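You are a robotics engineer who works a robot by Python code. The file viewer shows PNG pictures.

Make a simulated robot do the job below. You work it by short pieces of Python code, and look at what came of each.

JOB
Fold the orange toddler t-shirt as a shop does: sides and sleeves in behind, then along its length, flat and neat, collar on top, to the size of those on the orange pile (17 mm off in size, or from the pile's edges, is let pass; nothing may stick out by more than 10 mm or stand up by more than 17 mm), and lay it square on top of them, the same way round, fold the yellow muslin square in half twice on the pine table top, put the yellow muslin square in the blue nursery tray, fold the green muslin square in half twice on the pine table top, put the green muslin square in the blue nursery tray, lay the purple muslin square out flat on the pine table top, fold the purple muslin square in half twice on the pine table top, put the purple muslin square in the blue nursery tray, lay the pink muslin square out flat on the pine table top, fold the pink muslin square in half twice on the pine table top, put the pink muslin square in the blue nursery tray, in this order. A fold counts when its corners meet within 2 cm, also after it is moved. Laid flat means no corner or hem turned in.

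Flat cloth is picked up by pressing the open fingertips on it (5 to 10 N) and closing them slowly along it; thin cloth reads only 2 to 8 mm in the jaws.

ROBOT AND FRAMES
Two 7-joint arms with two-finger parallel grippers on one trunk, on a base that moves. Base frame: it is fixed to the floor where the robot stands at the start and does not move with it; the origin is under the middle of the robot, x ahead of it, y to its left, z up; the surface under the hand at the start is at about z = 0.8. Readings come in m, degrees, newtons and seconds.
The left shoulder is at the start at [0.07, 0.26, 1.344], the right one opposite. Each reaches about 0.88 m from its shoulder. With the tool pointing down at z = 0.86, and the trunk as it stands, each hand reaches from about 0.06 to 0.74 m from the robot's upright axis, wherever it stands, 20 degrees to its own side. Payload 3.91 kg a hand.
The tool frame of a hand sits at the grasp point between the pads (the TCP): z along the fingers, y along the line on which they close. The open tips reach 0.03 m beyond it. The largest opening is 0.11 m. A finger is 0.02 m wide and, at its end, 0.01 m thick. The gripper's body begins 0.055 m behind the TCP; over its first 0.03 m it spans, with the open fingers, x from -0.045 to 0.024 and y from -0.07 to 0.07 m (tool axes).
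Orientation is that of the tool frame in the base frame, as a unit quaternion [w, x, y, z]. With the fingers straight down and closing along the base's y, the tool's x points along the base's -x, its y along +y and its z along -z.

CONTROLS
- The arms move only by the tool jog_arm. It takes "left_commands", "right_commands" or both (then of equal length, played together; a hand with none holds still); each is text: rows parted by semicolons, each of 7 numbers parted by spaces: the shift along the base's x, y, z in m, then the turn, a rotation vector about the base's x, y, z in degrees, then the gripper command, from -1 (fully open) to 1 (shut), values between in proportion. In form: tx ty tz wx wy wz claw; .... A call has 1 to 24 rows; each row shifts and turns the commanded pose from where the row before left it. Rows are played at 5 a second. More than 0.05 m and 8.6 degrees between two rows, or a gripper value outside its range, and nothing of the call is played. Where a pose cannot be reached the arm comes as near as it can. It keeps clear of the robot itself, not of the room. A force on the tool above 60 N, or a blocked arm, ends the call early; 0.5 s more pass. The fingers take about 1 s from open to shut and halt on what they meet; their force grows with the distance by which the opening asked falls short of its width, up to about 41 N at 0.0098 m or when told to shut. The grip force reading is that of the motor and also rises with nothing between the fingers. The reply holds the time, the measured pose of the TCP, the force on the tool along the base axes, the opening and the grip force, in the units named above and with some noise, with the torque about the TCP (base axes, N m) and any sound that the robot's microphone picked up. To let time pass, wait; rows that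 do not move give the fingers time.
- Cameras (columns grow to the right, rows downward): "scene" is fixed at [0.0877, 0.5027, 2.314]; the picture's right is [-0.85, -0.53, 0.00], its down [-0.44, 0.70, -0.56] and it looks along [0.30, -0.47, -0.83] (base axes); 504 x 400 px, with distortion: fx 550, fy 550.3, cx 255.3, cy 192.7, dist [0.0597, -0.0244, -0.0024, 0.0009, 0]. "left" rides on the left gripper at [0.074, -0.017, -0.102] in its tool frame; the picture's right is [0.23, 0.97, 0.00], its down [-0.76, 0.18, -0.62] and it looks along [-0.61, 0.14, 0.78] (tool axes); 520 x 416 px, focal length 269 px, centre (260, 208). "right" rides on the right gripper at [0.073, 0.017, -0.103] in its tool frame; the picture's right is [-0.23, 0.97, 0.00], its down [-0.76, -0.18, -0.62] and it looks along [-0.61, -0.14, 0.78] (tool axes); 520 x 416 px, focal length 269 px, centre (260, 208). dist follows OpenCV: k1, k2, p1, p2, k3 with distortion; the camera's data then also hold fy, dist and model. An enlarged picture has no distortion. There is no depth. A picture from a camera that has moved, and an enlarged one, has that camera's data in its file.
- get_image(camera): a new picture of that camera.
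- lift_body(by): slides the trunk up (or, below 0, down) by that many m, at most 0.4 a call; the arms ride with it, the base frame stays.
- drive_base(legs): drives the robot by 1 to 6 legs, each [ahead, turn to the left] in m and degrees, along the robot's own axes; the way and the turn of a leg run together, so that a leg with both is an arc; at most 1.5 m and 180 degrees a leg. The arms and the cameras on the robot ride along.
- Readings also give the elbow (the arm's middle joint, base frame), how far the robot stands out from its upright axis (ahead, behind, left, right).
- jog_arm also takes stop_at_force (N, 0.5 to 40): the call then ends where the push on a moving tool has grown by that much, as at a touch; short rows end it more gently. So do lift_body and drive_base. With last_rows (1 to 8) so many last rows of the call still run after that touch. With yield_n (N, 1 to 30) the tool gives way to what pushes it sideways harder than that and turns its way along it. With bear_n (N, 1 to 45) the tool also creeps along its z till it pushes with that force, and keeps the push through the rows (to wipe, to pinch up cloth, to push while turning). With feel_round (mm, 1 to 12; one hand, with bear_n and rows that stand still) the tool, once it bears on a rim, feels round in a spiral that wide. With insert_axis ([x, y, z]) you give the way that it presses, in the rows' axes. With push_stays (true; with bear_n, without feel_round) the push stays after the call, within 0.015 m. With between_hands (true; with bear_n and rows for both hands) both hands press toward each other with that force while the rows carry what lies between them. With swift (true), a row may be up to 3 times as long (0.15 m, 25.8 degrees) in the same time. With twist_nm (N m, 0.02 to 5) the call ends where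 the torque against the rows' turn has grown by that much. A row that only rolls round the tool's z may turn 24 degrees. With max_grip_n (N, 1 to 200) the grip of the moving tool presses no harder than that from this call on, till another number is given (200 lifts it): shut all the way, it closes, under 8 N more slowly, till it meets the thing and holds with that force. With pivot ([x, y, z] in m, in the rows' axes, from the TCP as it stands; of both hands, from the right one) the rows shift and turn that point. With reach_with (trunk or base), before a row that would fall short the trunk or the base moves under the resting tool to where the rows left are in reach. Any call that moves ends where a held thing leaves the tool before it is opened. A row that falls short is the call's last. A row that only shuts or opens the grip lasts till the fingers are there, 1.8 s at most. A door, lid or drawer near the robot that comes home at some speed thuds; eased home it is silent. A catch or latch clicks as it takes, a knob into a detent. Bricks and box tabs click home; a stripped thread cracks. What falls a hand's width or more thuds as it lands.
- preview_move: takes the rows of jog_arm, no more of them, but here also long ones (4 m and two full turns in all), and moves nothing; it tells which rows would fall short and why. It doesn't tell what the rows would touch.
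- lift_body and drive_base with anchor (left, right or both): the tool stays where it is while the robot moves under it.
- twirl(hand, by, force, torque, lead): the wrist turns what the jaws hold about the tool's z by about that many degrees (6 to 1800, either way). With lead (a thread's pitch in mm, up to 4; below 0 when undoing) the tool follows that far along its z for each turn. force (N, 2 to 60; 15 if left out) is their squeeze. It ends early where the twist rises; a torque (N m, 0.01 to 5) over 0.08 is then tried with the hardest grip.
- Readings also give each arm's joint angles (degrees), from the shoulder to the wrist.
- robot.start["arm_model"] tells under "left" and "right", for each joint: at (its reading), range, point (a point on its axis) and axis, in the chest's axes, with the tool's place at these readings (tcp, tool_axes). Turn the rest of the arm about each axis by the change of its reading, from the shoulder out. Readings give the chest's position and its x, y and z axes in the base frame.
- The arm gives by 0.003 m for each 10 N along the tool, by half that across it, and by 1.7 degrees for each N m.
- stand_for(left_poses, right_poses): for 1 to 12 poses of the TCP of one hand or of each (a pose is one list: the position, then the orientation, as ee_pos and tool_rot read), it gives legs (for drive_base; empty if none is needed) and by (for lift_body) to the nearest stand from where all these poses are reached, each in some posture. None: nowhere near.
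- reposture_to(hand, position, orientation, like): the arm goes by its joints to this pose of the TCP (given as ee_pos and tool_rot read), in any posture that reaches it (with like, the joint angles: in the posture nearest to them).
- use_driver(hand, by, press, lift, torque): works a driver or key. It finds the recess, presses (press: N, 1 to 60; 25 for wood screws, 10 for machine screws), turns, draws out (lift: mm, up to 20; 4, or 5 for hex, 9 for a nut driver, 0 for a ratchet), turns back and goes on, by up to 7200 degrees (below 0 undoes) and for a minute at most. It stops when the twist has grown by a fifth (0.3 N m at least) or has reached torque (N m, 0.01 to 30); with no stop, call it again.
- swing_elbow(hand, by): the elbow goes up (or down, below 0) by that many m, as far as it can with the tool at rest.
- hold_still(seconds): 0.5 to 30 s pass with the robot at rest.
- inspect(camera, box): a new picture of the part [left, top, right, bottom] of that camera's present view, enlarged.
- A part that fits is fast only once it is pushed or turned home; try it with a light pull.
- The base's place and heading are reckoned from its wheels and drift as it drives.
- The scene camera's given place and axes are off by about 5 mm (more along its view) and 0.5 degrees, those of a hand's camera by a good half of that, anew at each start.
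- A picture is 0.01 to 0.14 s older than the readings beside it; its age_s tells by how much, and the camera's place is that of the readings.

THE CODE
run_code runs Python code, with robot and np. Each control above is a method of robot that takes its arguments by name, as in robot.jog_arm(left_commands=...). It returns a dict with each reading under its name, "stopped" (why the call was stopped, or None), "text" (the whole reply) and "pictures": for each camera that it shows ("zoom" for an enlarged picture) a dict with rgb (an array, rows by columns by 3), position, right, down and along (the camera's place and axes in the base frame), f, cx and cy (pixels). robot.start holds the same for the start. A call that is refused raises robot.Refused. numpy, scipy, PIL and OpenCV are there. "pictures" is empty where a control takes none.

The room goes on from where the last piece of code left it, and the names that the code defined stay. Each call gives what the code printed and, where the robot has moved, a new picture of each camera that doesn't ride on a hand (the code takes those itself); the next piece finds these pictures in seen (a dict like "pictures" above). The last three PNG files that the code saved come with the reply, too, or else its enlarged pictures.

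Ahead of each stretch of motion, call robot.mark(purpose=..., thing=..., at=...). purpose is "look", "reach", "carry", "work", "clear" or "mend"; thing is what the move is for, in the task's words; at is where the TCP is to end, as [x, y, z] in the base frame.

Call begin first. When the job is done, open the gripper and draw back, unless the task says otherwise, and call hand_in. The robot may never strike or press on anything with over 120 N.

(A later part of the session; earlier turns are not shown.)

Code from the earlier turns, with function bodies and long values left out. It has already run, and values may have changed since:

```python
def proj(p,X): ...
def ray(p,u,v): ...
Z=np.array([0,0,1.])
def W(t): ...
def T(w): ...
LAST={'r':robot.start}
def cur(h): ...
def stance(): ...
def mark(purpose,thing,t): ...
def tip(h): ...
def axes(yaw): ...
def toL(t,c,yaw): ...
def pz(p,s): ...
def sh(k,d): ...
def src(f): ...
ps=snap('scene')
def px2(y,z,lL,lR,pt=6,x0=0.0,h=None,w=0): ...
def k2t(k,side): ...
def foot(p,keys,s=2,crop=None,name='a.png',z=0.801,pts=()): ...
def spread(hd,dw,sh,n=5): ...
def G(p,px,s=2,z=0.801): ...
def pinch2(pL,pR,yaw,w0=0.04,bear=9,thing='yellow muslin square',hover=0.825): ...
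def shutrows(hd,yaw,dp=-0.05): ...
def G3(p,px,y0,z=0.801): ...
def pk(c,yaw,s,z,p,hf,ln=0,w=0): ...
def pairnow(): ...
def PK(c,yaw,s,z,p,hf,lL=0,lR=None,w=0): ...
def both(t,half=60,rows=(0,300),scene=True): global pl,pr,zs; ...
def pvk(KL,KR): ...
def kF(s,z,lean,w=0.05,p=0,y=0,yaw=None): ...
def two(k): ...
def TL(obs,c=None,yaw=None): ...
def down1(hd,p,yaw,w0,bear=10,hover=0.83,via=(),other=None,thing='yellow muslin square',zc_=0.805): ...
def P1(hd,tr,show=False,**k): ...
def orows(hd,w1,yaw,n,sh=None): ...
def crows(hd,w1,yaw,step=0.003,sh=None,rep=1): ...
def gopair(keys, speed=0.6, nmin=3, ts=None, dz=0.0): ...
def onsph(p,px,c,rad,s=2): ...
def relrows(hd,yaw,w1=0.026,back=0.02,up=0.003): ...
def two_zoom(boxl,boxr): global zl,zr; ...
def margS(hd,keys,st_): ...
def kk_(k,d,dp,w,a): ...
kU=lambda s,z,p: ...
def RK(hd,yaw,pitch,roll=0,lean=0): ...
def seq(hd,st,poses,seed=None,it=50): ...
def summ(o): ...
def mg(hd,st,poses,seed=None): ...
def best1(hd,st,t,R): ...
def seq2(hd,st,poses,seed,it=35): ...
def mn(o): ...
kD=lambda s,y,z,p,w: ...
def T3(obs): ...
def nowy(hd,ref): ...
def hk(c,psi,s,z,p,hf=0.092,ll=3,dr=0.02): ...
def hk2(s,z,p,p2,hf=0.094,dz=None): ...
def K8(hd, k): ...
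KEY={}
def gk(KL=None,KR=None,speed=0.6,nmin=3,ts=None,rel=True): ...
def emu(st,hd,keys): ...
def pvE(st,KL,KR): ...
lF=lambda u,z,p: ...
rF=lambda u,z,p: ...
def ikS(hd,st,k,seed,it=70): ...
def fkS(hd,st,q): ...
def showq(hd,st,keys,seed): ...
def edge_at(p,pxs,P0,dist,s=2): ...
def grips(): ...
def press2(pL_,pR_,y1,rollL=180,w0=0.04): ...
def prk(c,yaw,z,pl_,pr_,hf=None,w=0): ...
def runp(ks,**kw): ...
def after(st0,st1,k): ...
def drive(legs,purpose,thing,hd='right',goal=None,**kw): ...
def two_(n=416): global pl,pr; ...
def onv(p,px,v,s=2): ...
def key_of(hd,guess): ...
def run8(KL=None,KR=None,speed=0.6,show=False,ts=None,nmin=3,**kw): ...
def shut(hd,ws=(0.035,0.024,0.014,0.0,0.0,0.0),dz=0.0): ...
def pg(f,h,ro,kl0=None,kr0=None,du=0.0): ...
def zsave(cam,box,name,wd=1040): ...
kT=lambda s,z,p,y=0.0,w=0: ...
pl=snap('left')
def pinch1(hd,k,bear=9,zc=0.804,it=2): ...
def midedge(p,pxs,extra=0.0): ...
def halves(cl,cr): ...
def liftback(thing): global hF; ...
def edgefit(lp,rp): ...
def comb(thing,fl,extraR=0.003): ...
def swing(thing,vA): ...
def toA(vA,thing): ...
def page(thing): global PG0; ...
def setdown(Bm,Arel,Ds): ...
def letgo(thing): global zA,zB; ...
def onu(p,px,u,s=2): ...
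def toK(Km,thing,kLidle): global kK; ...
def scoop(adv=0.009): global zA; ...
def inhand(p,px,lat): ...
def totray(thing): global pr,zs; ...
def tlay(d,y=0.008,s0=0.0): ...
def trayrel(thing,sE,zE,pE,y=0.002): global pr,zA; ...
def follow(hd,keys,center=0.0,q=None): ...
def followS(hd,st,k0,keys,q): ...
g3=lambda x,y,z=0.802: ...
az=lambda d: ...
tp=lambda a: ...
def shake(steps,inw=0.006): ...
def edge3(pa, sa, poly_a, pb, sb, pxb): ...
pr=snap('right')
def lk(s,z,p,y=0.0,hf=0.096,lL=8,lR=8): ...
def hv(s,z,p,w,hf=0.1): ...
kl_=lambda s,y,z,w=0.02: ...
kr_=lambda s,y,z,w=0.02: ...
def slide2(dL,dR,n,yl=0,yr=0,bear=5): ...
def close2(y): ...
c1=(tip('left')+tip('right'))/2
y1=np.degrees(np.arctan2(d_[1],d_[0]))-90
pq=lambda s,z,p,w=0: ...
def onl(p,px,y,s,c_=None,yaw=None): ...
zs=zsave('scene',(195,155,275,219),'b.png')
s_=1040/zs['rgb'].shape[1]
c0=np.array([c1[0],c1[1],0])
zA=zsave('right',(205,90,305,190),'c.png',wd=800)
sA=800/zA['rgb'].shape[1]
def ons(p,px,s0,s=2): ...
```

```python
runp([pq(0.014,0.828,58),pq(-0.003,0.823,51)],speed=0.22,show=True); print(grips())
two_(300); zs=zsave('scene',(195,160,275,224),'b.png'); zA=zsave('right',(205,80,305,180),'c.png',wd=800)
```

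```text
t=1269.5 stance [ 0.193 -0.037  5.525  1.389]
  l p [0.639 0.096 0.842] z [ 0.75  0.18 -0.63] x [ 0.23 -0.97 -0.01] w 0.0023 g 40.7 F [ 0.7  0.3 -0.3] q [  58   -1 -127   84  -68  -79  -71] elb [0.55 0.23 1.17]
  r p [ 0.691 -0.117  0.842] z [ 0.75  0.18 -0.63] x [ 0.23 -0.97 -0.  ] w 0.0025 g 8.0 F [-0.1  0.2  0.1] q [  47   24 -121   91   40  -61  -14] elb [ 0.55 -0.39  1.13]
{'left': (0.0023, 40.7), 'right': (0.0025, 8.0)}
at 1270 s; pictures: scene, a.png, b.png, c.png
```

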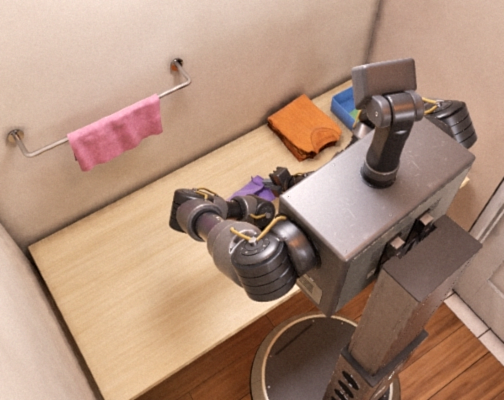

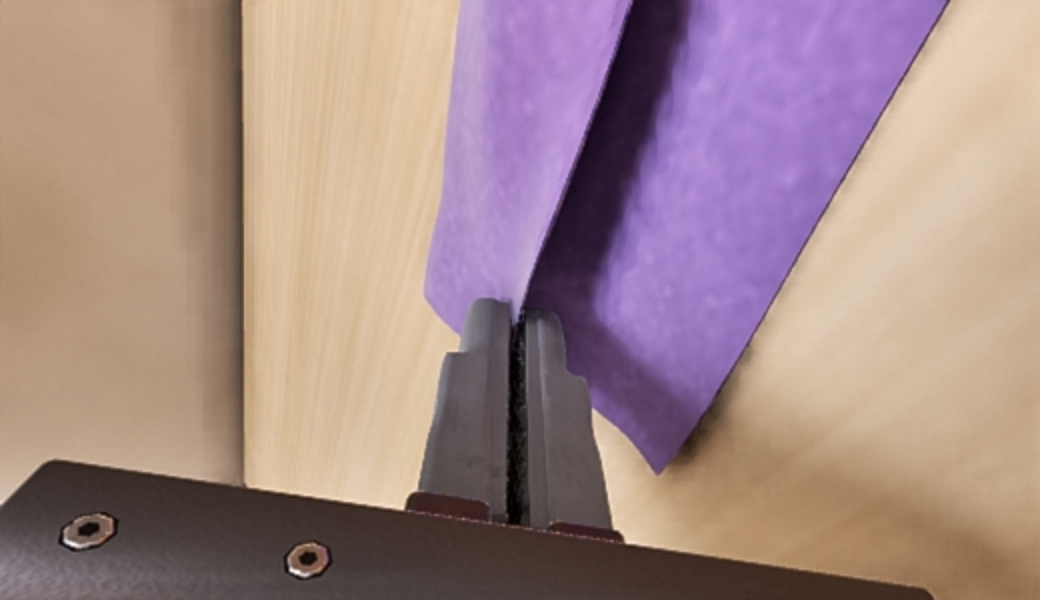

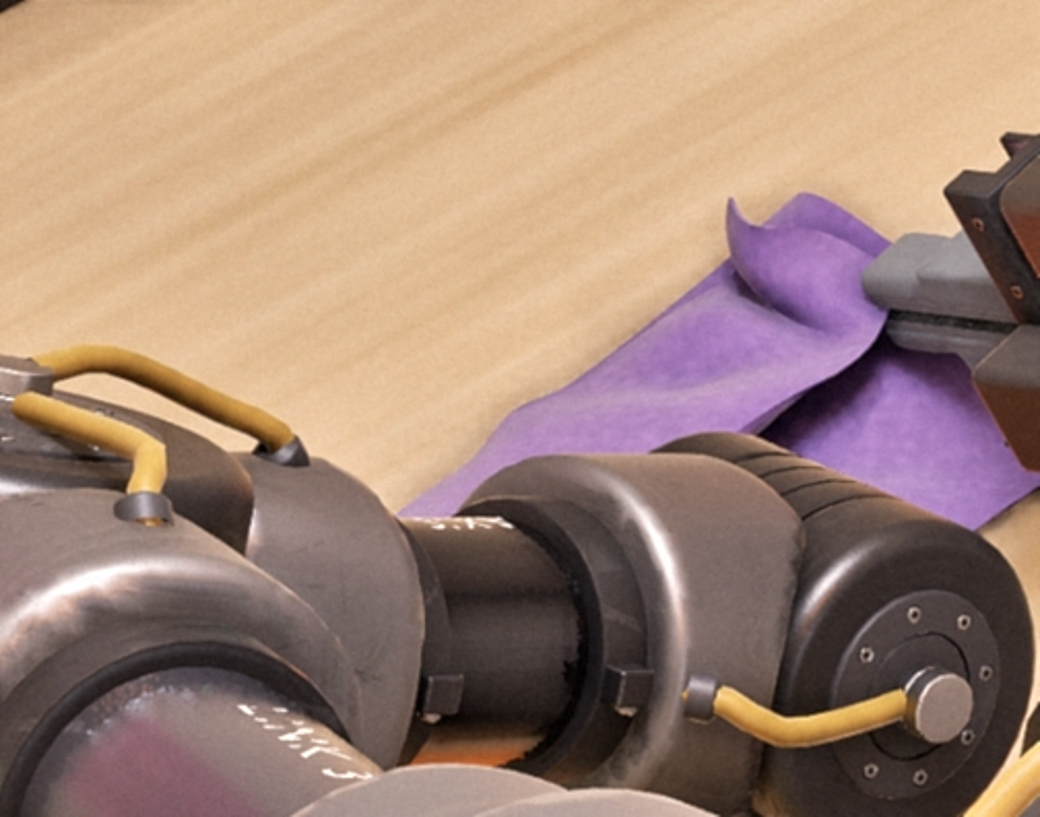

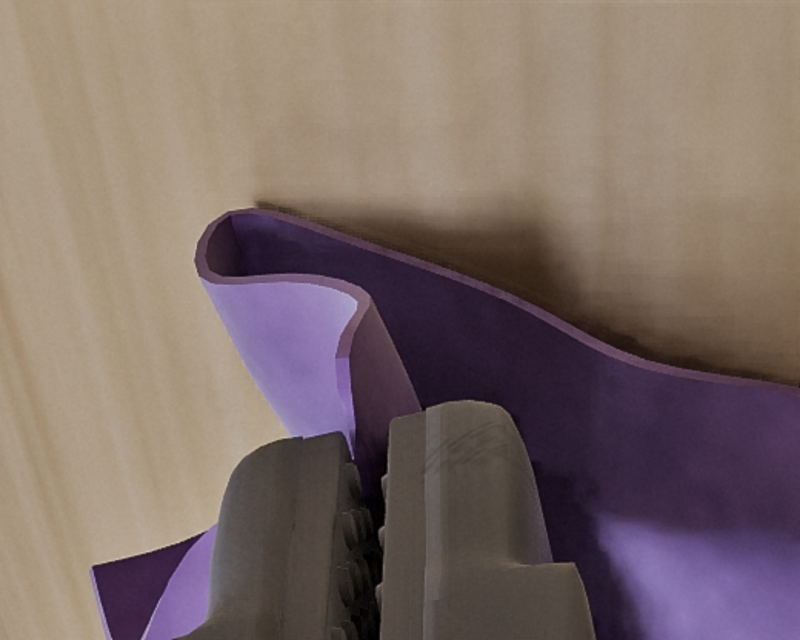

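```python
s_=1040/zs['rgb'].shape[1]
for y_ in (0.118,0.1235): print('left end',onl(pl,(425,295),y_,2))
print([toL(G(pl,(425,295),2,z),c0,y1).tolist() for z in (0.803,0.815,0.825)])
for px in [(443,180),(460,5)]: print(px,[toL(G(pl,px,2,z),c0,y1).tolist() for z in (0.803,0.815,0.825)])
for px in [(730,200),(805,193),(730,262),(620,345),(510,412),(400,515)]: print(px,[toL(G(zs,px,s_,z),c0,y1).tolist() for z in (0.803,0.815)])
print('NL',toL(G(pl,(658,473)),c0,y1))
zB=zsave('left',(190,90,290,190),'a.png',wd=800); zs2=zsave('scene',(225,168,270,213),'b.png',wd=900)
```

```text
left end [0.036 0.118 0.824]
left end [0.044 0.123 0.818]
[[0.0657, 0.1367, 0.803], [0.0482, 0.1258, 0.815], [0.0337, 0.1167, 0.825]]
(443, 180) [[0.0638, 0.0921, 0.803], [0.0466, 0.086, 0.815], [0.0322, 0.0809, 0.825]]
(460, 5) [[0.0668, 0.0439, 0.803], [0.0493, 0.043, 0.815], [0.0346, 0.0423, 0.825]]
(730, 200) [[0.0563, -0.1153, 0.803], [0.0505, -0.1089, 0.815]]
(805, 193) [[0.0432, -0.1303, 0.803], [0.0374, -0.1239, 0.815]]
(730, 262) [[0.0427, -0.1004, 0.803], [0.037, -0.0942, 0.815]]
(620, 345) [[0.0461, -0.0615, 0.803], [0.0403, -0.0556, 0.815]]
(510, 412) [[0.0528, -0.0268, 0.803], [0.0469, -0.0212, 0.815]]
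(400, 515) [[0.0517, 0.0154, 0.803], [0.0458, 0.0207, 0.815]]
NL [-0.052  0.129  0.801]
at 1270 s; pictures: a.png, b.png
```

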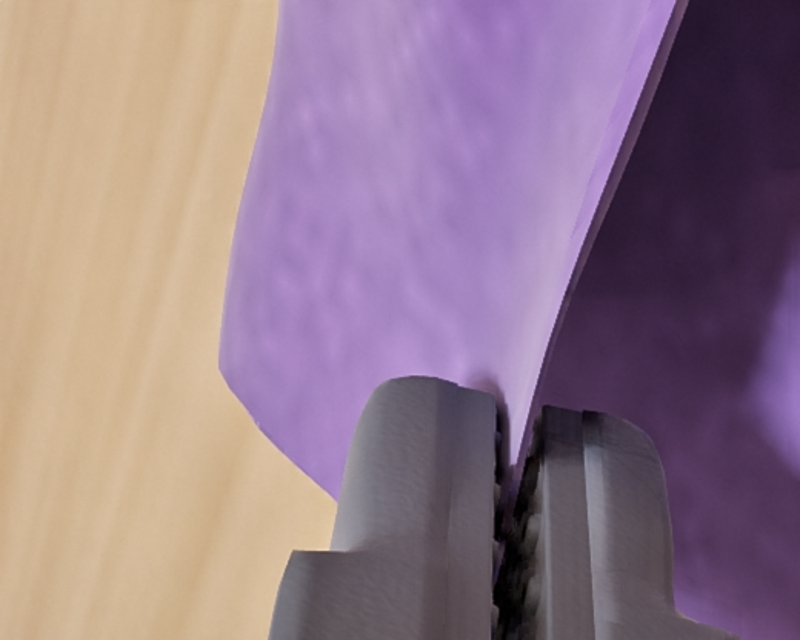

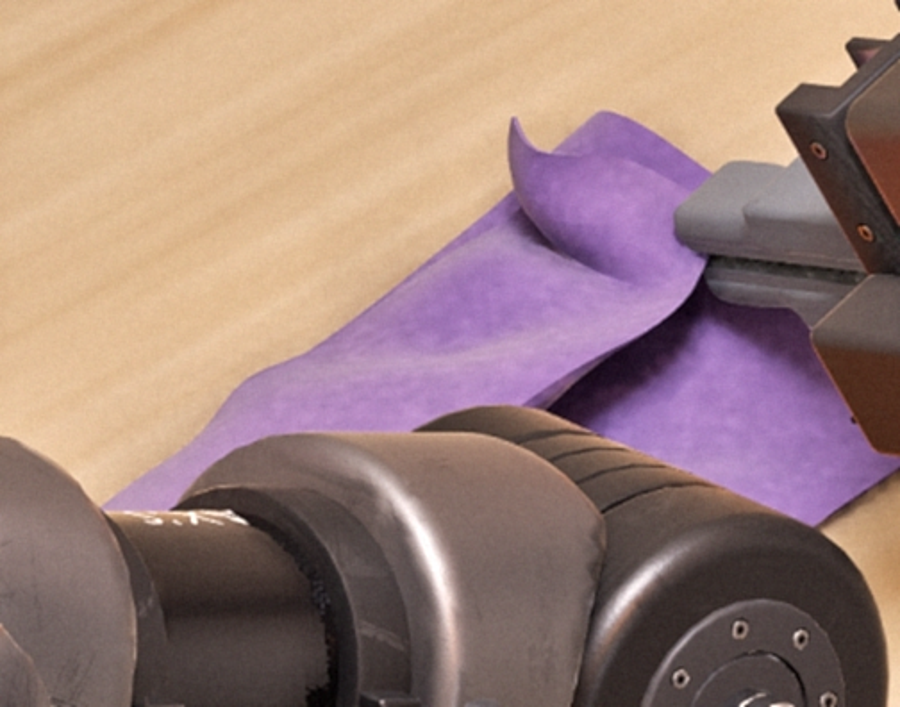

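```python
zA=zsave('right',(195,115,265,185),'c.png',wd=800); sA=800/zA['rgb'].shape[1]
zs2=zsave('scene',(243,170,267,194),'b.png',wd=800); s2_=800/zs2['rgb'].shape[1]
print('tip proj',proj(zs2,W(tip('right')))*s2_)
R=cur('right')[1]
for dx in (-0.01,0.01):
  for dy in (-0.011,0.011): print(dx,dy,(proj(zs2,W(tip('right')+R@np.array([dx,dy,0])))*s2_).round())
```

```text
tip proj [602.494 336.478]
-0.01 -0.011 [516. 317.]
-0.01 0.011 [591. 444.]
0.01 -0.011 [614. 229.]
0.01 0.011 [688. 356.]
at 1270 s; pictures: c.png, b.png
```

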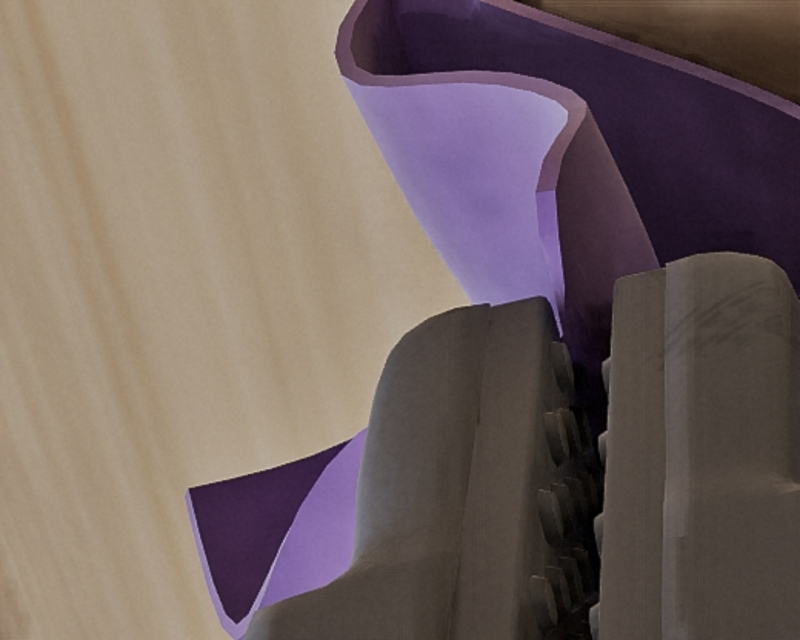

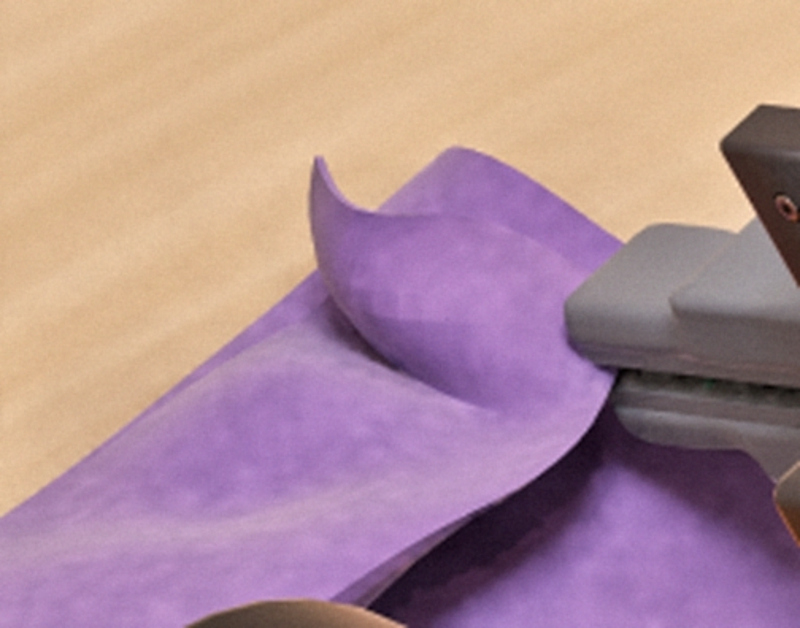

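```python
def tz(ps_,pr_):
    X,e=T3([(zs2,(ps_[0]-45,ps_[1]+5),s2_),(zA,pr_,sA)]); return toL(X,c0,y1).tolist(),e.tolist()
print('corner',tz((318,157),(190,490)))
for p_ in [(345,200),(365,213),(420,215)]: print('apex',p_,tz(p_,(238,635)))
for p_ in [(312,230),(330,290),(420,215),(480,220)]: print('hem',p_,tz(p_,(345,440)))
for p_ in [(420,215),(480,220),(540,240)]: print('side',p_,tz(p_,(365,430)))
```

```text
corner ([0.0462, -0.0958, 0.8326], [0.0001, 0.0001])
apex (345, 200) ([0.0355, -0.0897, 0.8377], [0.0005, 0.0005])
apex (365, 213) ([0.0326, -0.0907, 0.8381], [0.0004, 0.0004])
apex (420, 215) ([0.026, -0.0944, 0.8403], [0.0006, 0.0006])
hem (312, 230) ([0.0452, -0.0933, 0.8194], [0.0003, 0.0003])
hem (330, 290) ([0.0407, -0.0919, 0.8179], [0.0045, 0.0045])
hem (420, 215) ([0.032, -0.101, 0.826], [0.0005, 0.0005])
hem (480, 220) ([0.0242, -0.1048, 0.829], [0.0, 0.0])
side (420, 215) ([0.0321, -0.1013, 0.8246], [0.001, 0.001])
side (480, 220) ([0.0244, -0.1051, 0.8277], [0.0005, 0.0005])
side (540, 240) ([0.0162, -0.1081, 0.8302], [0.001, 0.001])
at 1270 s; pictures: none, as the robot has not moved
```

```python
tl=tip('left'); tr_=tip('right'); print(tl,tr_)
KR=[(tr_[0]+0.012,tr_[1]+0.003,0.89,18,38,0,0,0),(0.68,-0.10,1.02,65,14,0,0,0),(0.645,-0.09,1.13,125,3,0,-4,0),(0.62,-0.08,1.185,175,0,0,-8,0)]
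KL=[(tl[0]-0.03,tl[1]+0.015,0.875,13,42,0.035,8,180),(0.615,0.16,0.95,8,22,0.04,35,180),(0.62,0.165,1.01,2,6,0.04,65,180),(0.62,0.14,1.04,0,0,0.04,84,180)]
follow('right',KR); follow('left',KL); print(pvE(stance(),KL,KR))
```

```text
[0.662 0.101 0.824] [ 0.713 -0.111  0.823]
0 [ 0.693 -0.117  0.849] [  47.   25. -119.   93.   36.  -61.  -12.] elb [ 0.55  -0.4    1.138] e0.000
4 [ 0.704 -0.115  0.888] [  46.   31. -100.  102.    4.  -64.   -3.] elb [ 0.546 -0.433  1.151] e0.000
8 [ 0.708 -0.113  0.935] [ 42.  30. -70. 106. -49. -62.  17.] elb [ 0.538 -0.43   1.141] e0.000
12 [ 0.699 -0.112  0.985] [ 50.  27. -64. 108. -82. -47.  31.] elb [ 0.579 -0.408  1.177] e0.000
16 [ 0.682 -0.108  1.034] [ 67.  27. -77. 110. -84. -25.  24.] elb [ 0.626 -0.402  1.261] e0.000
20 [ 0.67  -0.103  1.077] [ 79.  25. -85. 112. -84. -11.  13.] elb [ 0.65  -0.384  1.326] e0.000
24 [ 0.659 -0.098  1.117] [ 89.  22. -89. 114. -84.  -3.  -0.] elb [ 0.66  -0.363  1.381] e0.000
28 [ 0.648 -0.094  1.149] [ 95.  20. -91. 117. -84.   2. -14.] elb [ 0.661 -0.351  1.419] e0.000
32 [ 0.638 -0.091  1.174] [ 98.  19. -90. 120. -84.   5. -29.] elb [ 0.659 -0.347  1.443] e0.000
36 [ 0.63  -0.088  1.193] [101.  19. -89. 122. -84.   7. -42.] elb [ 0.656 -0.347  1.458] e0.000
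40 [ 0.624 -0.086  1.206] [102.  20. -88. 123. -83.   9. -54.] elb [ 0.654 -0.351  1.467] e0.000
44 [ 0.62  -0.084  1.214] [103.  20. -87. 124. -82.  10. -62.] elb [ 0.653 -0.354  1.471] e0.000
45 [ 0.62  -0.084  1.215] [103.  20. -87. 124. -82.  11. -64.] elb [ 0.652 -0.355  1.471] e0.000
0 [0.636 0.097 0.847] [  58.    0. -126.   86.  -69.  -80.  -70.] elb [0.549 0.235 1.172] e0.000
4 [0.618 0.108 0.879] [  61.    6. -123.  100.  -74.  -79.  -68.] elb [0.558 0.275 1.191] e0.000
8 [0.606 0.134 0.923] [  81.   13. -147.  118.  -12.  -68. -106.] elb [0.592 0.335 1.304] e0.000
12 [0.603 0.172 0.966] [  86.   37. -147.  121.   10.  -32. -138.] elb [0.524 0.473 1.341] e0.000
16 [0.61  0.185 0.999] [  89.   44. -147.  113.   11.    2. -136.] elb [0.495 0.507 1.361] e0.000
20 [0.618 0.192 1.021] [  86.   46. -143.  102.   17.   28. -129.] elb [0.483 0.515 1.344] e0.000
24 [0.619 0.183 1.036] [  78.   46. -137.   96.   24.   41. -122.] elb [0.477 0.513 1.311] e0.000
28 [0.62  0.17  1.043] [  72.   45. -132.   92.   29.   46. -118.] elb [0.474 0.507 1.285] e0.000
28 [0.62  0.17  1.043] [  72.   45. -132.   92.   29.   46. -118.] elb [0.474 0.507 1.285] e0.000
every row is in reach
at 1270 s; pictures: scene
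```

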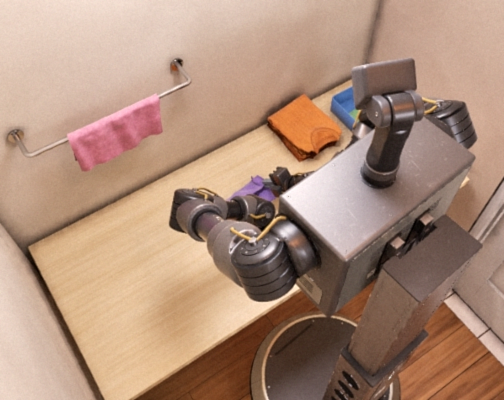

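```python
mark('mend','purple muslin square',K8('right',KR[-1])[0])
P1('left',relrows('left',y1,w1=0.024,back=0.016,up=0.012)); KEY['left']=(*tip('left'),y1,51,0.024,0,180)
run8(KL,KR,speed=0.85,show=True); print(grips())
two_(416); c=proj(ps,W(np.array([0.62,-0.07,1.04]))); zs=zsave('scene',(c[0]-60,c[1]-48,c[0]+60,c[1]+48),'b.png')
```

```text
t=1280.2 stance [ 0.193 -0.037  5.525  1.388]
  l p [0.619 0.17  1.044] z [ 0.01 -0.99 -0.1 ] x [ 0.   -0.1   0.99] w 0.0403 g 0.1 F [ 1.3 -0.2 -0.6] q [  64   50 -113   94   10   48 -127] elb [0.44 0.52 1.26]
  r p [ 0.619 -0.084  1.215] z [ 0.01  0.14 -0.99] x [0.09 0.99 0.14] w 0.0025 g 7.3 F [-0.2 -0.1 -0.4] q [ 113   20 -101  124  -68   12  -63] elb [ 0.64 -0.35  1.53]
{'left': (0.0403, 0.1), 'right': (0.0025, 7.3)}
at 1281 s; pictures: scene, a.png, c.png, b.png
```

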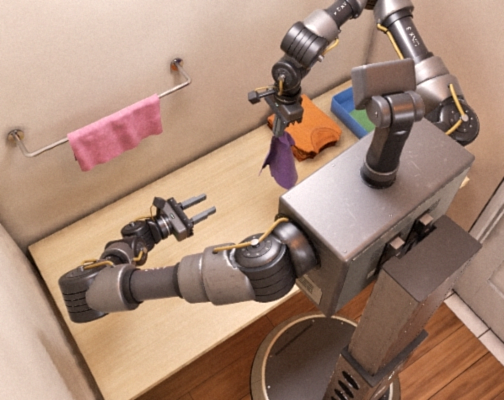

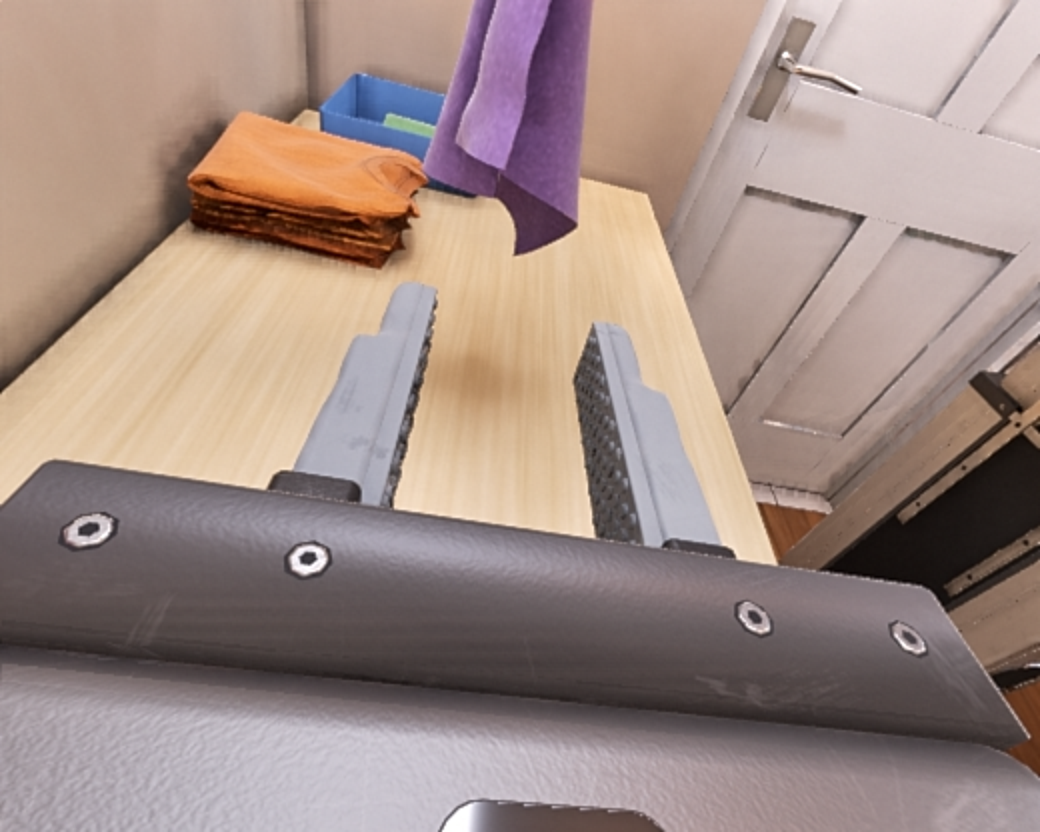

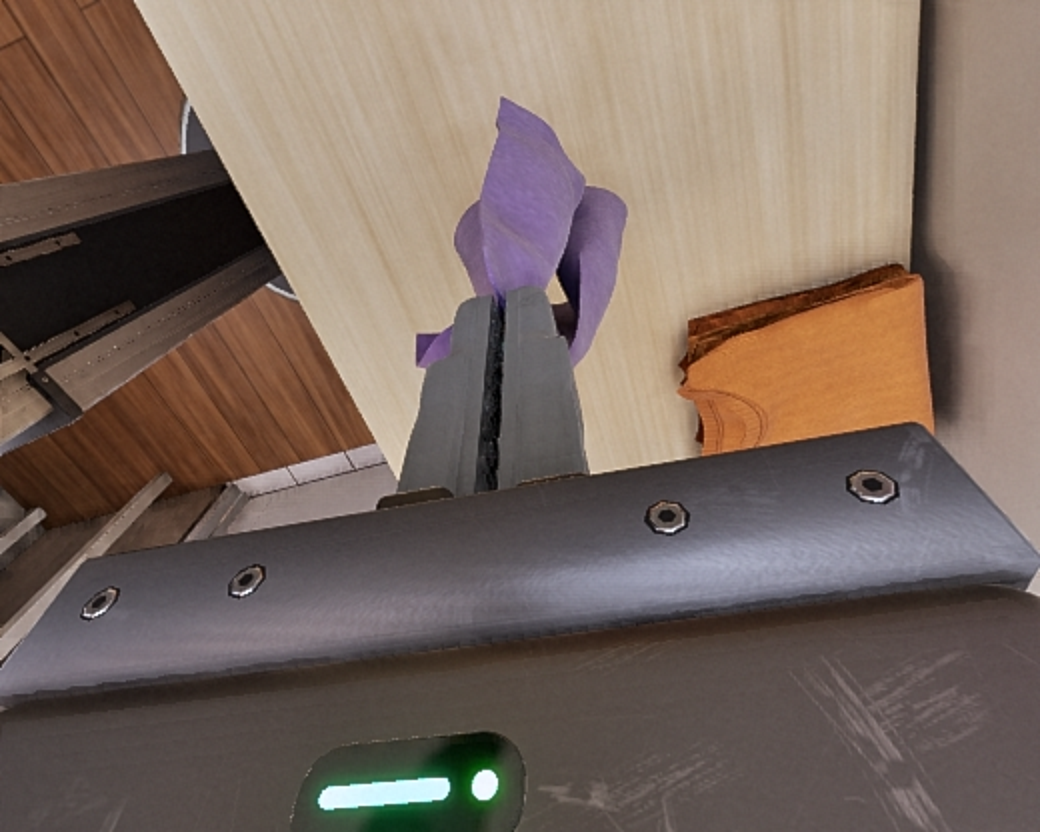

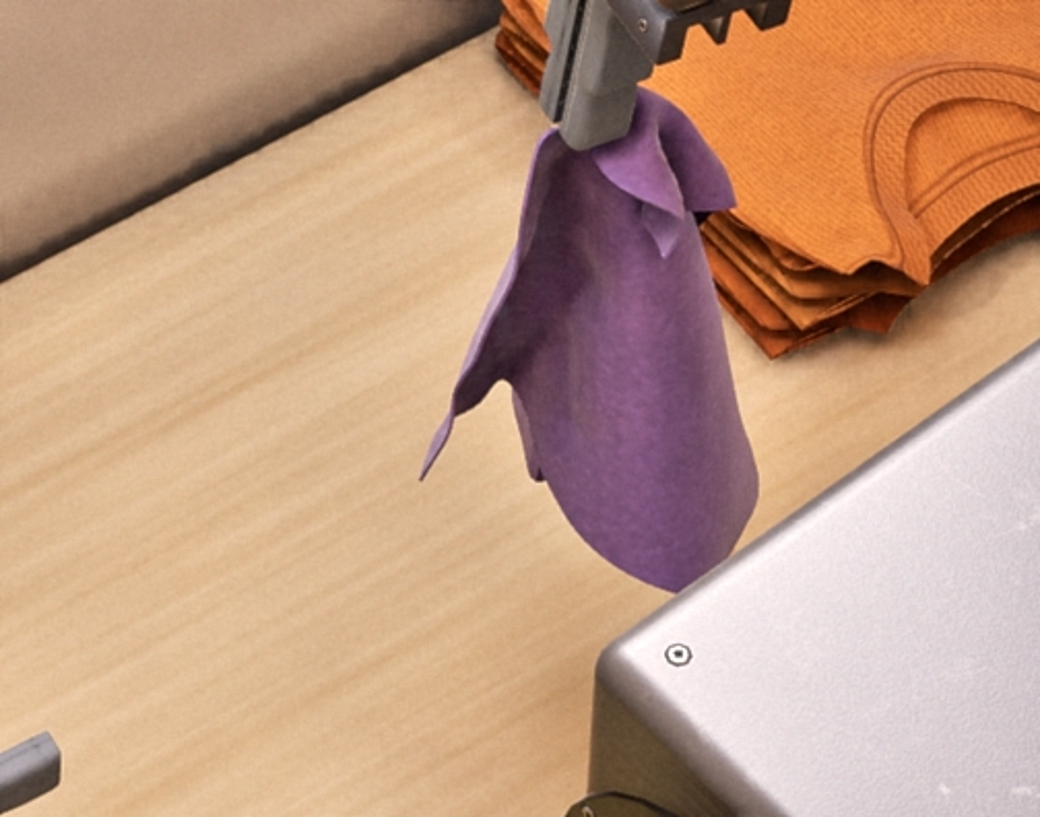

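```python
s_=1040/zs['rgb'].shape[1]
print('corner',T3([(pl,(503,171),2),(pr,(502,97),2)]),T3([(zs,(421,481),s_),(pl,(503,171),2),(pr,(502,97),2)]))
for px in [(470,153),(456,140)]: print('low hem',px,edge3(pr,2,[(502,97),(548,122),(584,178),(586,186)],pl,2,px))
for px in [(520,120),(532,60),(548,10)]: print('up hem',px,edge3(pr,2,[(502,97),(496,130),(482,190),(484,240),(495,290)],pl,2,px))
zA=zsave('left',(200,10,310,140),'a.png',wd=750)
```

```text
corner (array([ 0.625, -0.026,  1.023]), array([0.001, 0.001])) (array([ 0.625, -0.028,  1.024]), array([0.002, 0.002, 0.002]))
low hem (470, 153) (array([ 0.643, -0.042,  1.022]), 0.0002)
low hem (456, 140) (array([ 0.653, -0.067,  1.019]), 0.0)
up hem (520, 120) (array([ 0.621, -0.038,  1.045]), 0.0)
up hem (532, 60) (array([ 0.621, -0.04 ,  1.071]), 0.0002)
up hem (548, 10) (array([ 0.618, -0.046,  1.091]), 0.0)
at 1281 s; pictures: a.png
```

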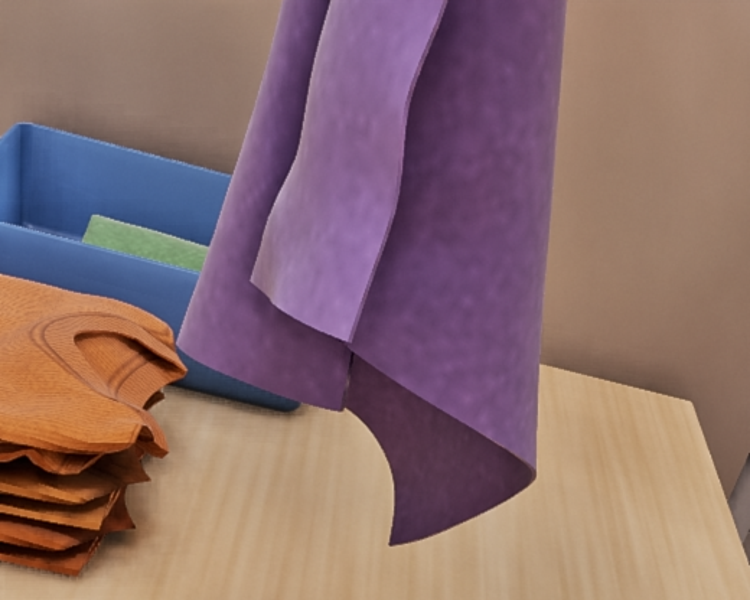

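```python
X=np.array([0.625,-0.0265,1.023]); R=RK('left',25,0,180,82); print(R.round(2))
q=X+R@np.array([0.008,-0.004,0.020]); kg=(*q,25,0,0.034,82,180); kpre=(*(q-R[:,2]*0.05),23,0,0.036,82,180)
follow('left',[kpre,kg]); print(pvE(stance(),[kpre,kg],None))
mark('reach','purple muslin square',K8('left',kg)[0])
run8([kpre,kg],None,speed=0.55,show=True)
two_(416); zA=zsave('left',(190,80,330,220),'a.png',wd=800); zs=zsave('scene',(c[0]-45,c[1]-30,c[0]+45,c[1]+42),'b.png')
```

```text
[[ 0.06 -0.91  0.42]
 [-0.13 -0.42 -0.9 ]
 [ 0.99 -0.   -0.14]]
0 [0.616 0.155 1.044] [  63.   50. -112.   98.   11.   41. -127.] elb [0.439 0.523 1.257] e0.000
4 [0.605 0.041 1.04 ] [  53.   42. -109.  112.   21.    3. -132.] elb [0.449 0.48  1.198] e0.000
7 [ 0.625 -0.017  1.032] [  51.   32. -107.  108.   22.   -4. -132.] elb [0.474 0.431 1.17 ] e0.000
every row is in reach
t=1283.3 stance [ 0.193 -0.037  5.525  1.389]
  l p [ 0.625 -0.017  1.032] z [ 0.41 -0.9  -0.13] x [ 0.06 -0.12  0.99] w 0.0344 g 0.0 F [ 1.1  0.  -0.6] q [  51   32 -107  107   22   -3 -132] elb [0.47 0.43 1.17]
  r p [ 0.619 -0.084  1.215] z [ 0.01  0.14 -0.99] x [0.09 0.99 0.14] w 0.0025 g 7.7 F [-0.4 -0.1 -0.1] q [ 113   20 -101  124  -68   12  -63] elb [ 0.64 -0.35  1.53]
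at 1283 s; pictures: scene, c.png, a.png, b.png
```

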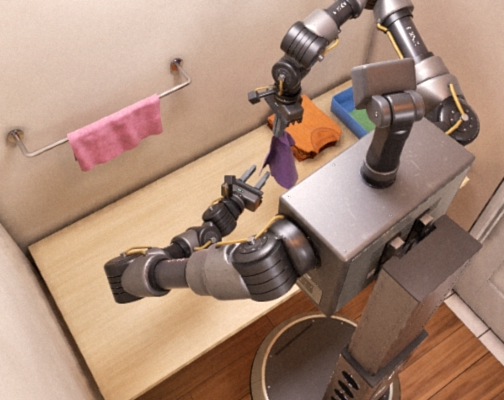

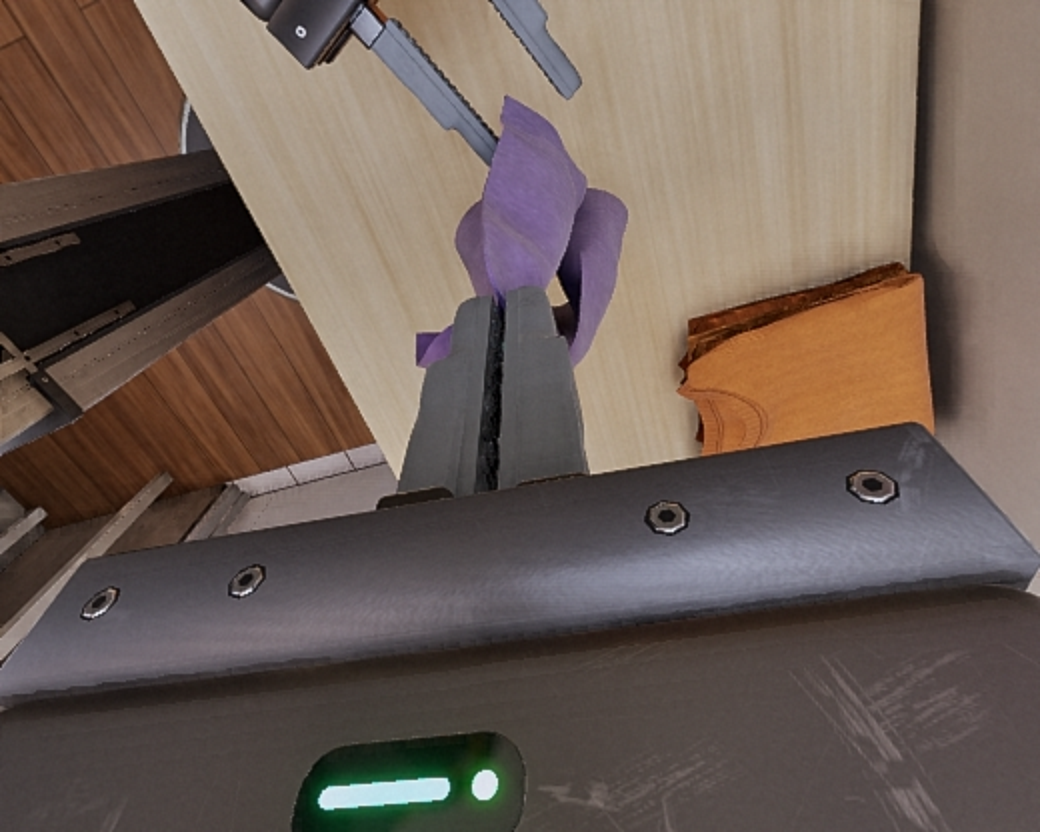

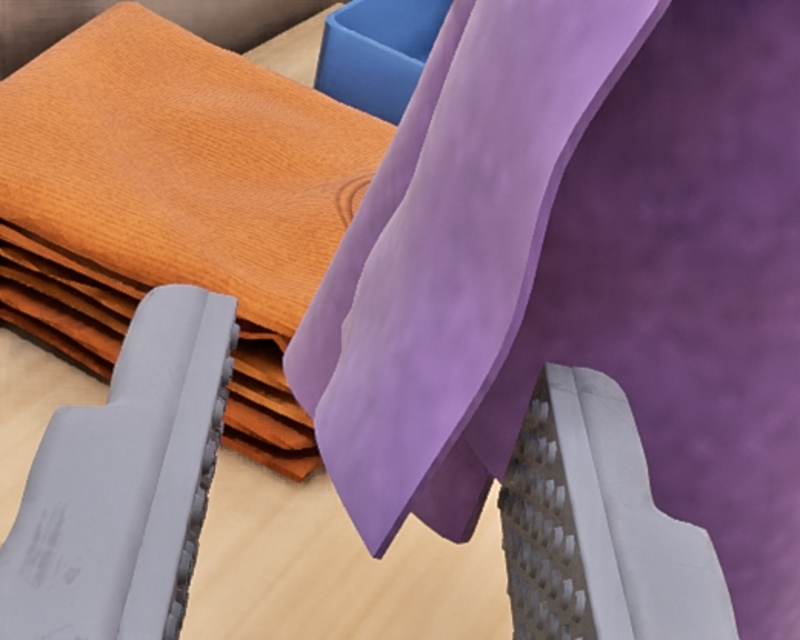

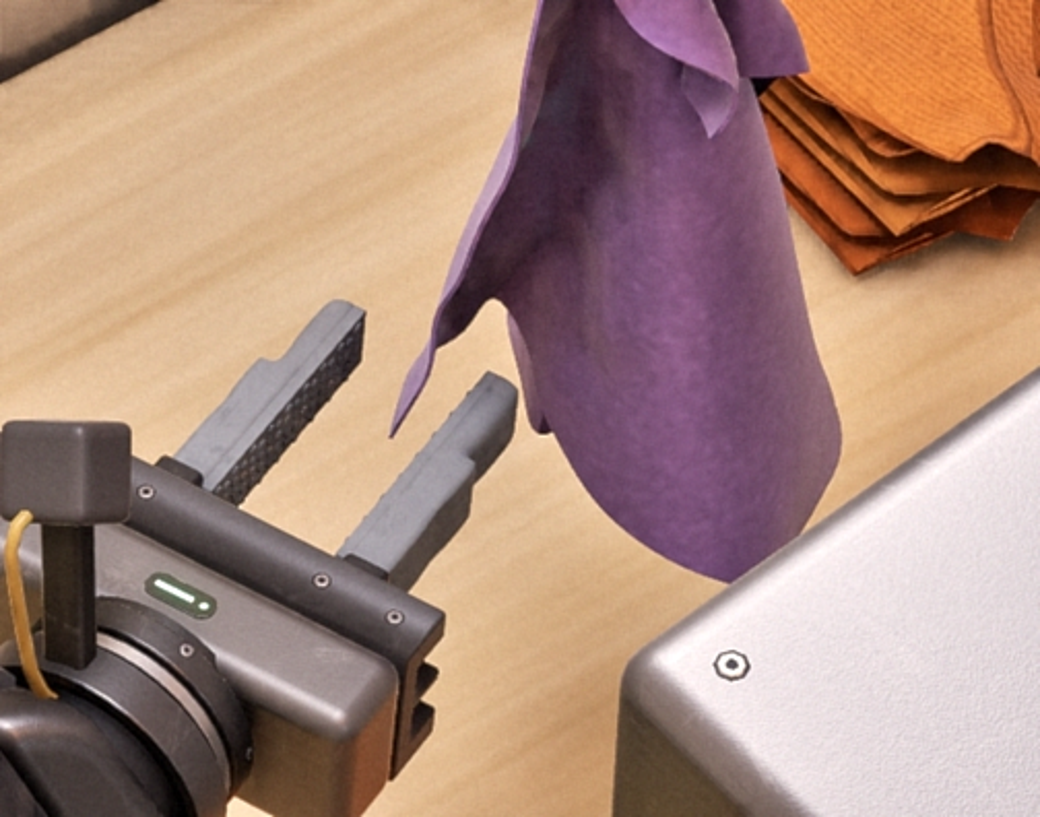

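```python
shut('left',ws=(0.024,0.014,0.0,0.0,0.0))
KL1=[(0.63,0.015,1.085,15,0,0,60,175),(0.63,0.05,1.15,5,0,0,38,160)]; KR1=[(0.62,-0.083,1.18,168,0,0,-8,0),(0.62,-0.09,1.17,150,0,0,-6,0)]
L,R_=gk([KEY['left']]+KL1,[KEY['right']]+KR1,speed=0.7); print([round(float(np.linalg.norm(tp(a)-tp(b))),3) for a,b in zip(L,R_)], pvE(stance(),KL1,KR1))
KL2=[(0.635,0.06,1.185,0,0,0,18,130),(0.64,0.065,1.205,0,0,0,5,105),(0.64,0.065,1.21,0,0,0,0,90)]; KR2=[(0.625,-0.135,1.165,115,0,0.034,3,0),(0.64,-0.17,1.08,60,0,0.036,35,0),(0.65,-0.15,1.0,15,0,0.036,72,0)]
if LAST['r']['left_grip_width']>0.0012:
    mark('mend','purple muslin square',K8('right',KR2[-1])[0])
    run8(KL1,KR1,speed=0.7)
    p,R=cur('right'); P1('right',[(p+Z*0.002,R,0.02),(p+Z*0.008,R,0.03)]); KEY['right']=(*tip('right'),150,0,0.03,-6,0)
    run8(KL2,KR2,speed=0.85,show=True); print(grips())
    two_(416); c=proj(ps,W(np.array([0.63,0.04,1.05]))); zs=zsave('scene',(c[0]-60,c[1]-48,c[0]+60,c[1]+48),'b.png')
```

```text
{'left': (0.0019, 40.8), 'right': (0.0025, 7.9)} [ 1.2 -0.  -0.4]
[0.159, 0.154, 0.148, 0.143, 0.139, 0.136, 0.135, 0.136, 0.138, 0.14, 0.142] every row is in reach
t=1296.4 stance [ 0.193 -0.037  5.525  1.388]
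  l p [0.64  0.064 1.24 ] z [ 0.  0. -1.] x [1. 0. 0.] w 0.0019 g 41.2 F [ 1.   0.3 -0.6] q [ 120    8 -108  109  -67   24    6] elb [0.57 0.29 1.57]
  r p [ 0.657 -0.178  1.01 ] z [-0.25  0.92 -0.31] x [ 0.08 -0.3  -0.95] w 0.0357 g 0.0 F [-0.3  0.5  0. ] q [ 57  50 -92  90 -27  44  34] elb [ 0.54 -0.54  1.24]
{'left': (0.0019, 41.2), 'right': (0.0357, 0.0)}
at 1297 s; pictures: scene, a.png, c.png, b.png
```

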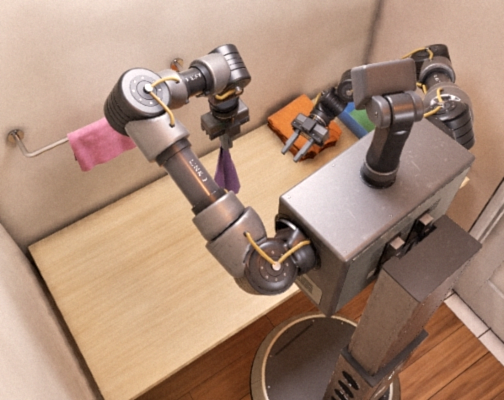

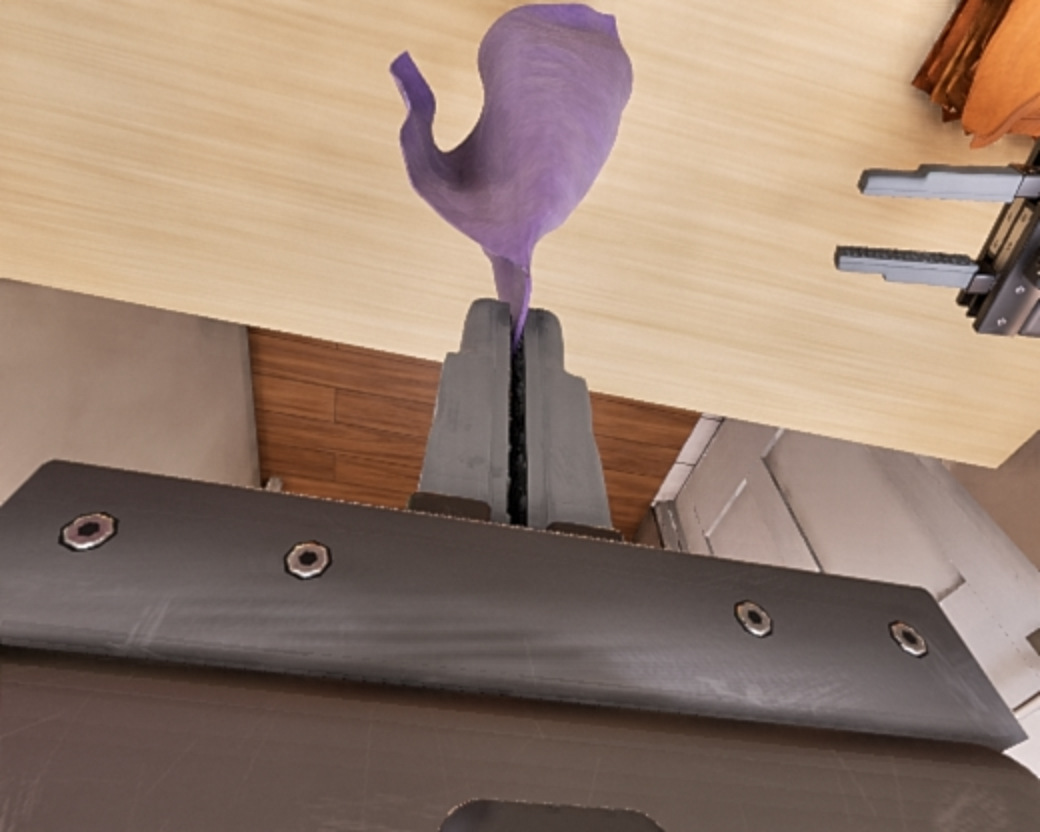

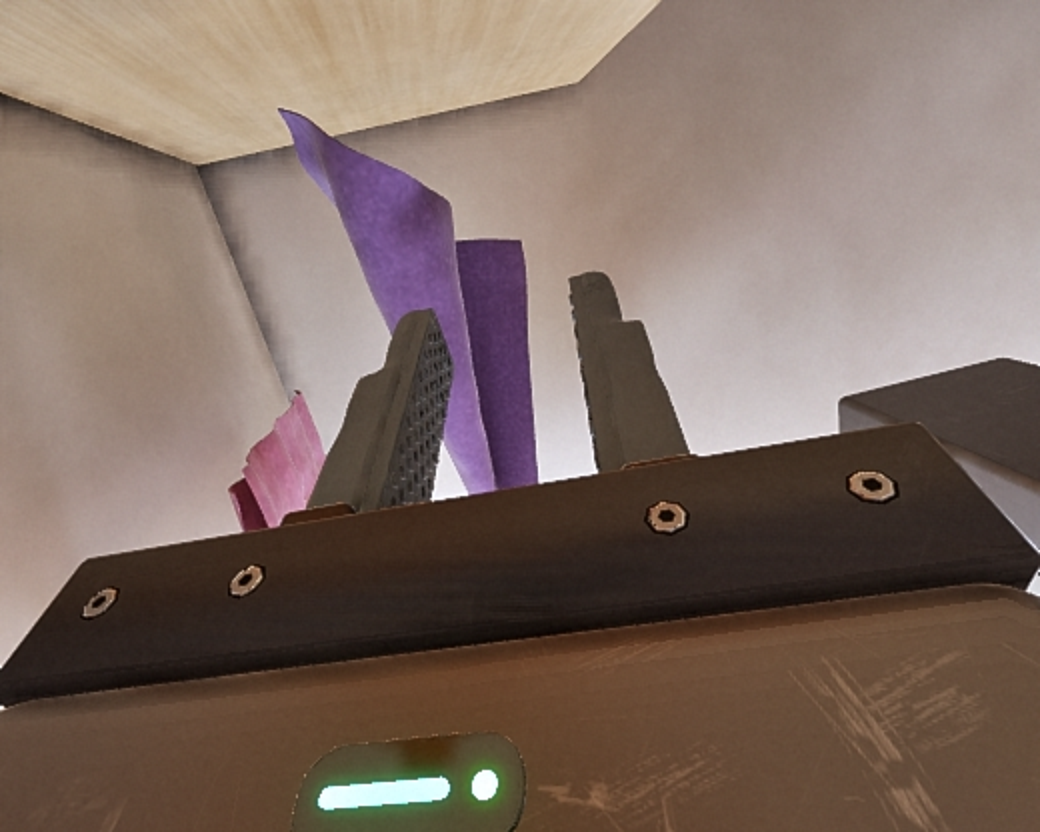

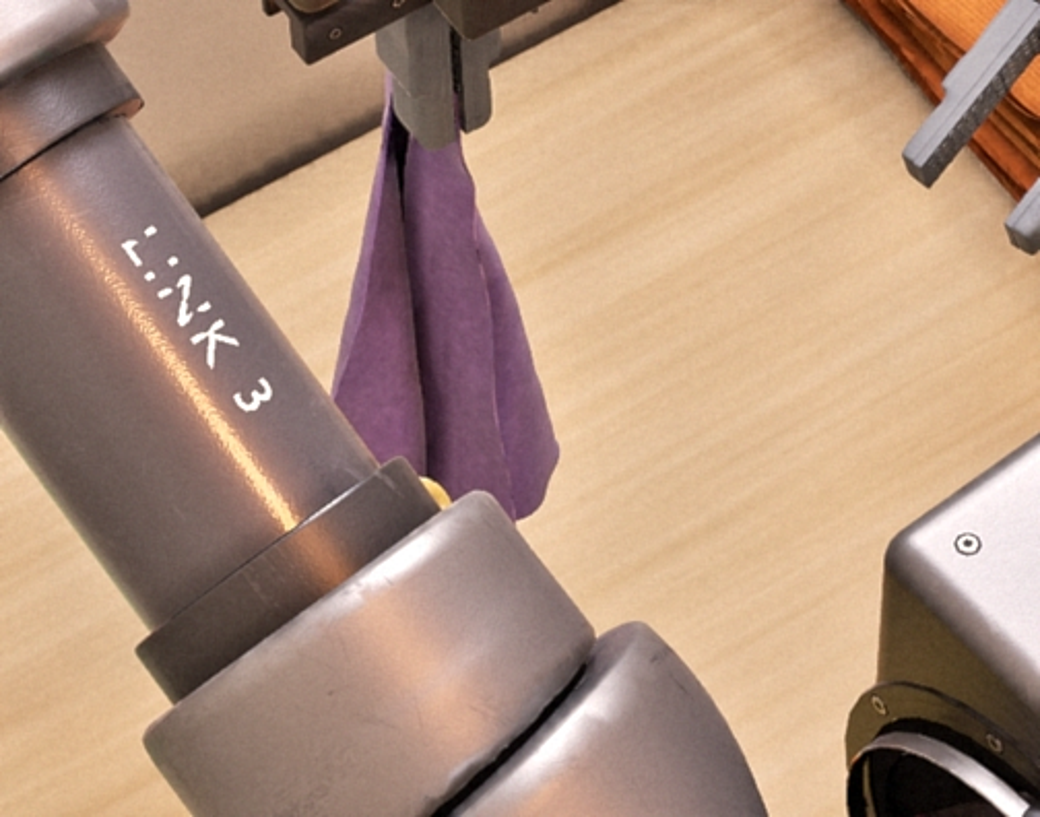

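```python
o,d=ray(pr,*pz((522,240),2)); o,d=T(o),T(d); d/=np.linalg.norm(d); tl=tip('left')
for L_ in (0.30,0.34,0.38,0.42): X=o+d*L_; print(X.round(3),np.linalg.norm(X-tl).round(3))
KL=[(0.64,0.035,1.21,0,0,0,8,-5)]
run8(KL,None,speed=0.9,show=True); print(grips())
two_(416); c=proj(ps,W(np.array([0.63,0.0,1.05]))); zs=zsave('scene',(c[0]-60,c[1]-48,c[0]+60,c[1]+48),'b.png')
```

```text
[ 0.614 -0.002  0.985] 0.236
[0.607 0.038 0.986] 0.228
[0.599 0.077 0.987] 0.227
[0.592 0.116 0.989] 0.232
t=1302.5 stance [ 0.193 -0.036  5.525  1.389]
  l p [0.64 0.04 1.24] z [ 0.01 -0.14 -0.99] x [-0.08  0.99 -0.14] w 0.0019 g 41.0 F [ 1.   0.2 -0.4] q [113  12 -98 110 -70  19 100] elb [0.58 0.31 1.53]
  r p [ 0.657 -0.177  1.01 ] z [-0.25  0.92 -0.31] x [ 0.08 -0.3  -0.95] w 0.0357 g 0.0 F [-0.3  0.2 -0.2] q [ 57  50 -92  90 -27  44  34] elb [ 0.54 -0.54  1.24]
{'left': (0.0019, 41.0), 'right': (0.0357, 0.0)}
at 1303 s; pictures: scene, a.png, c.png, b.png
```

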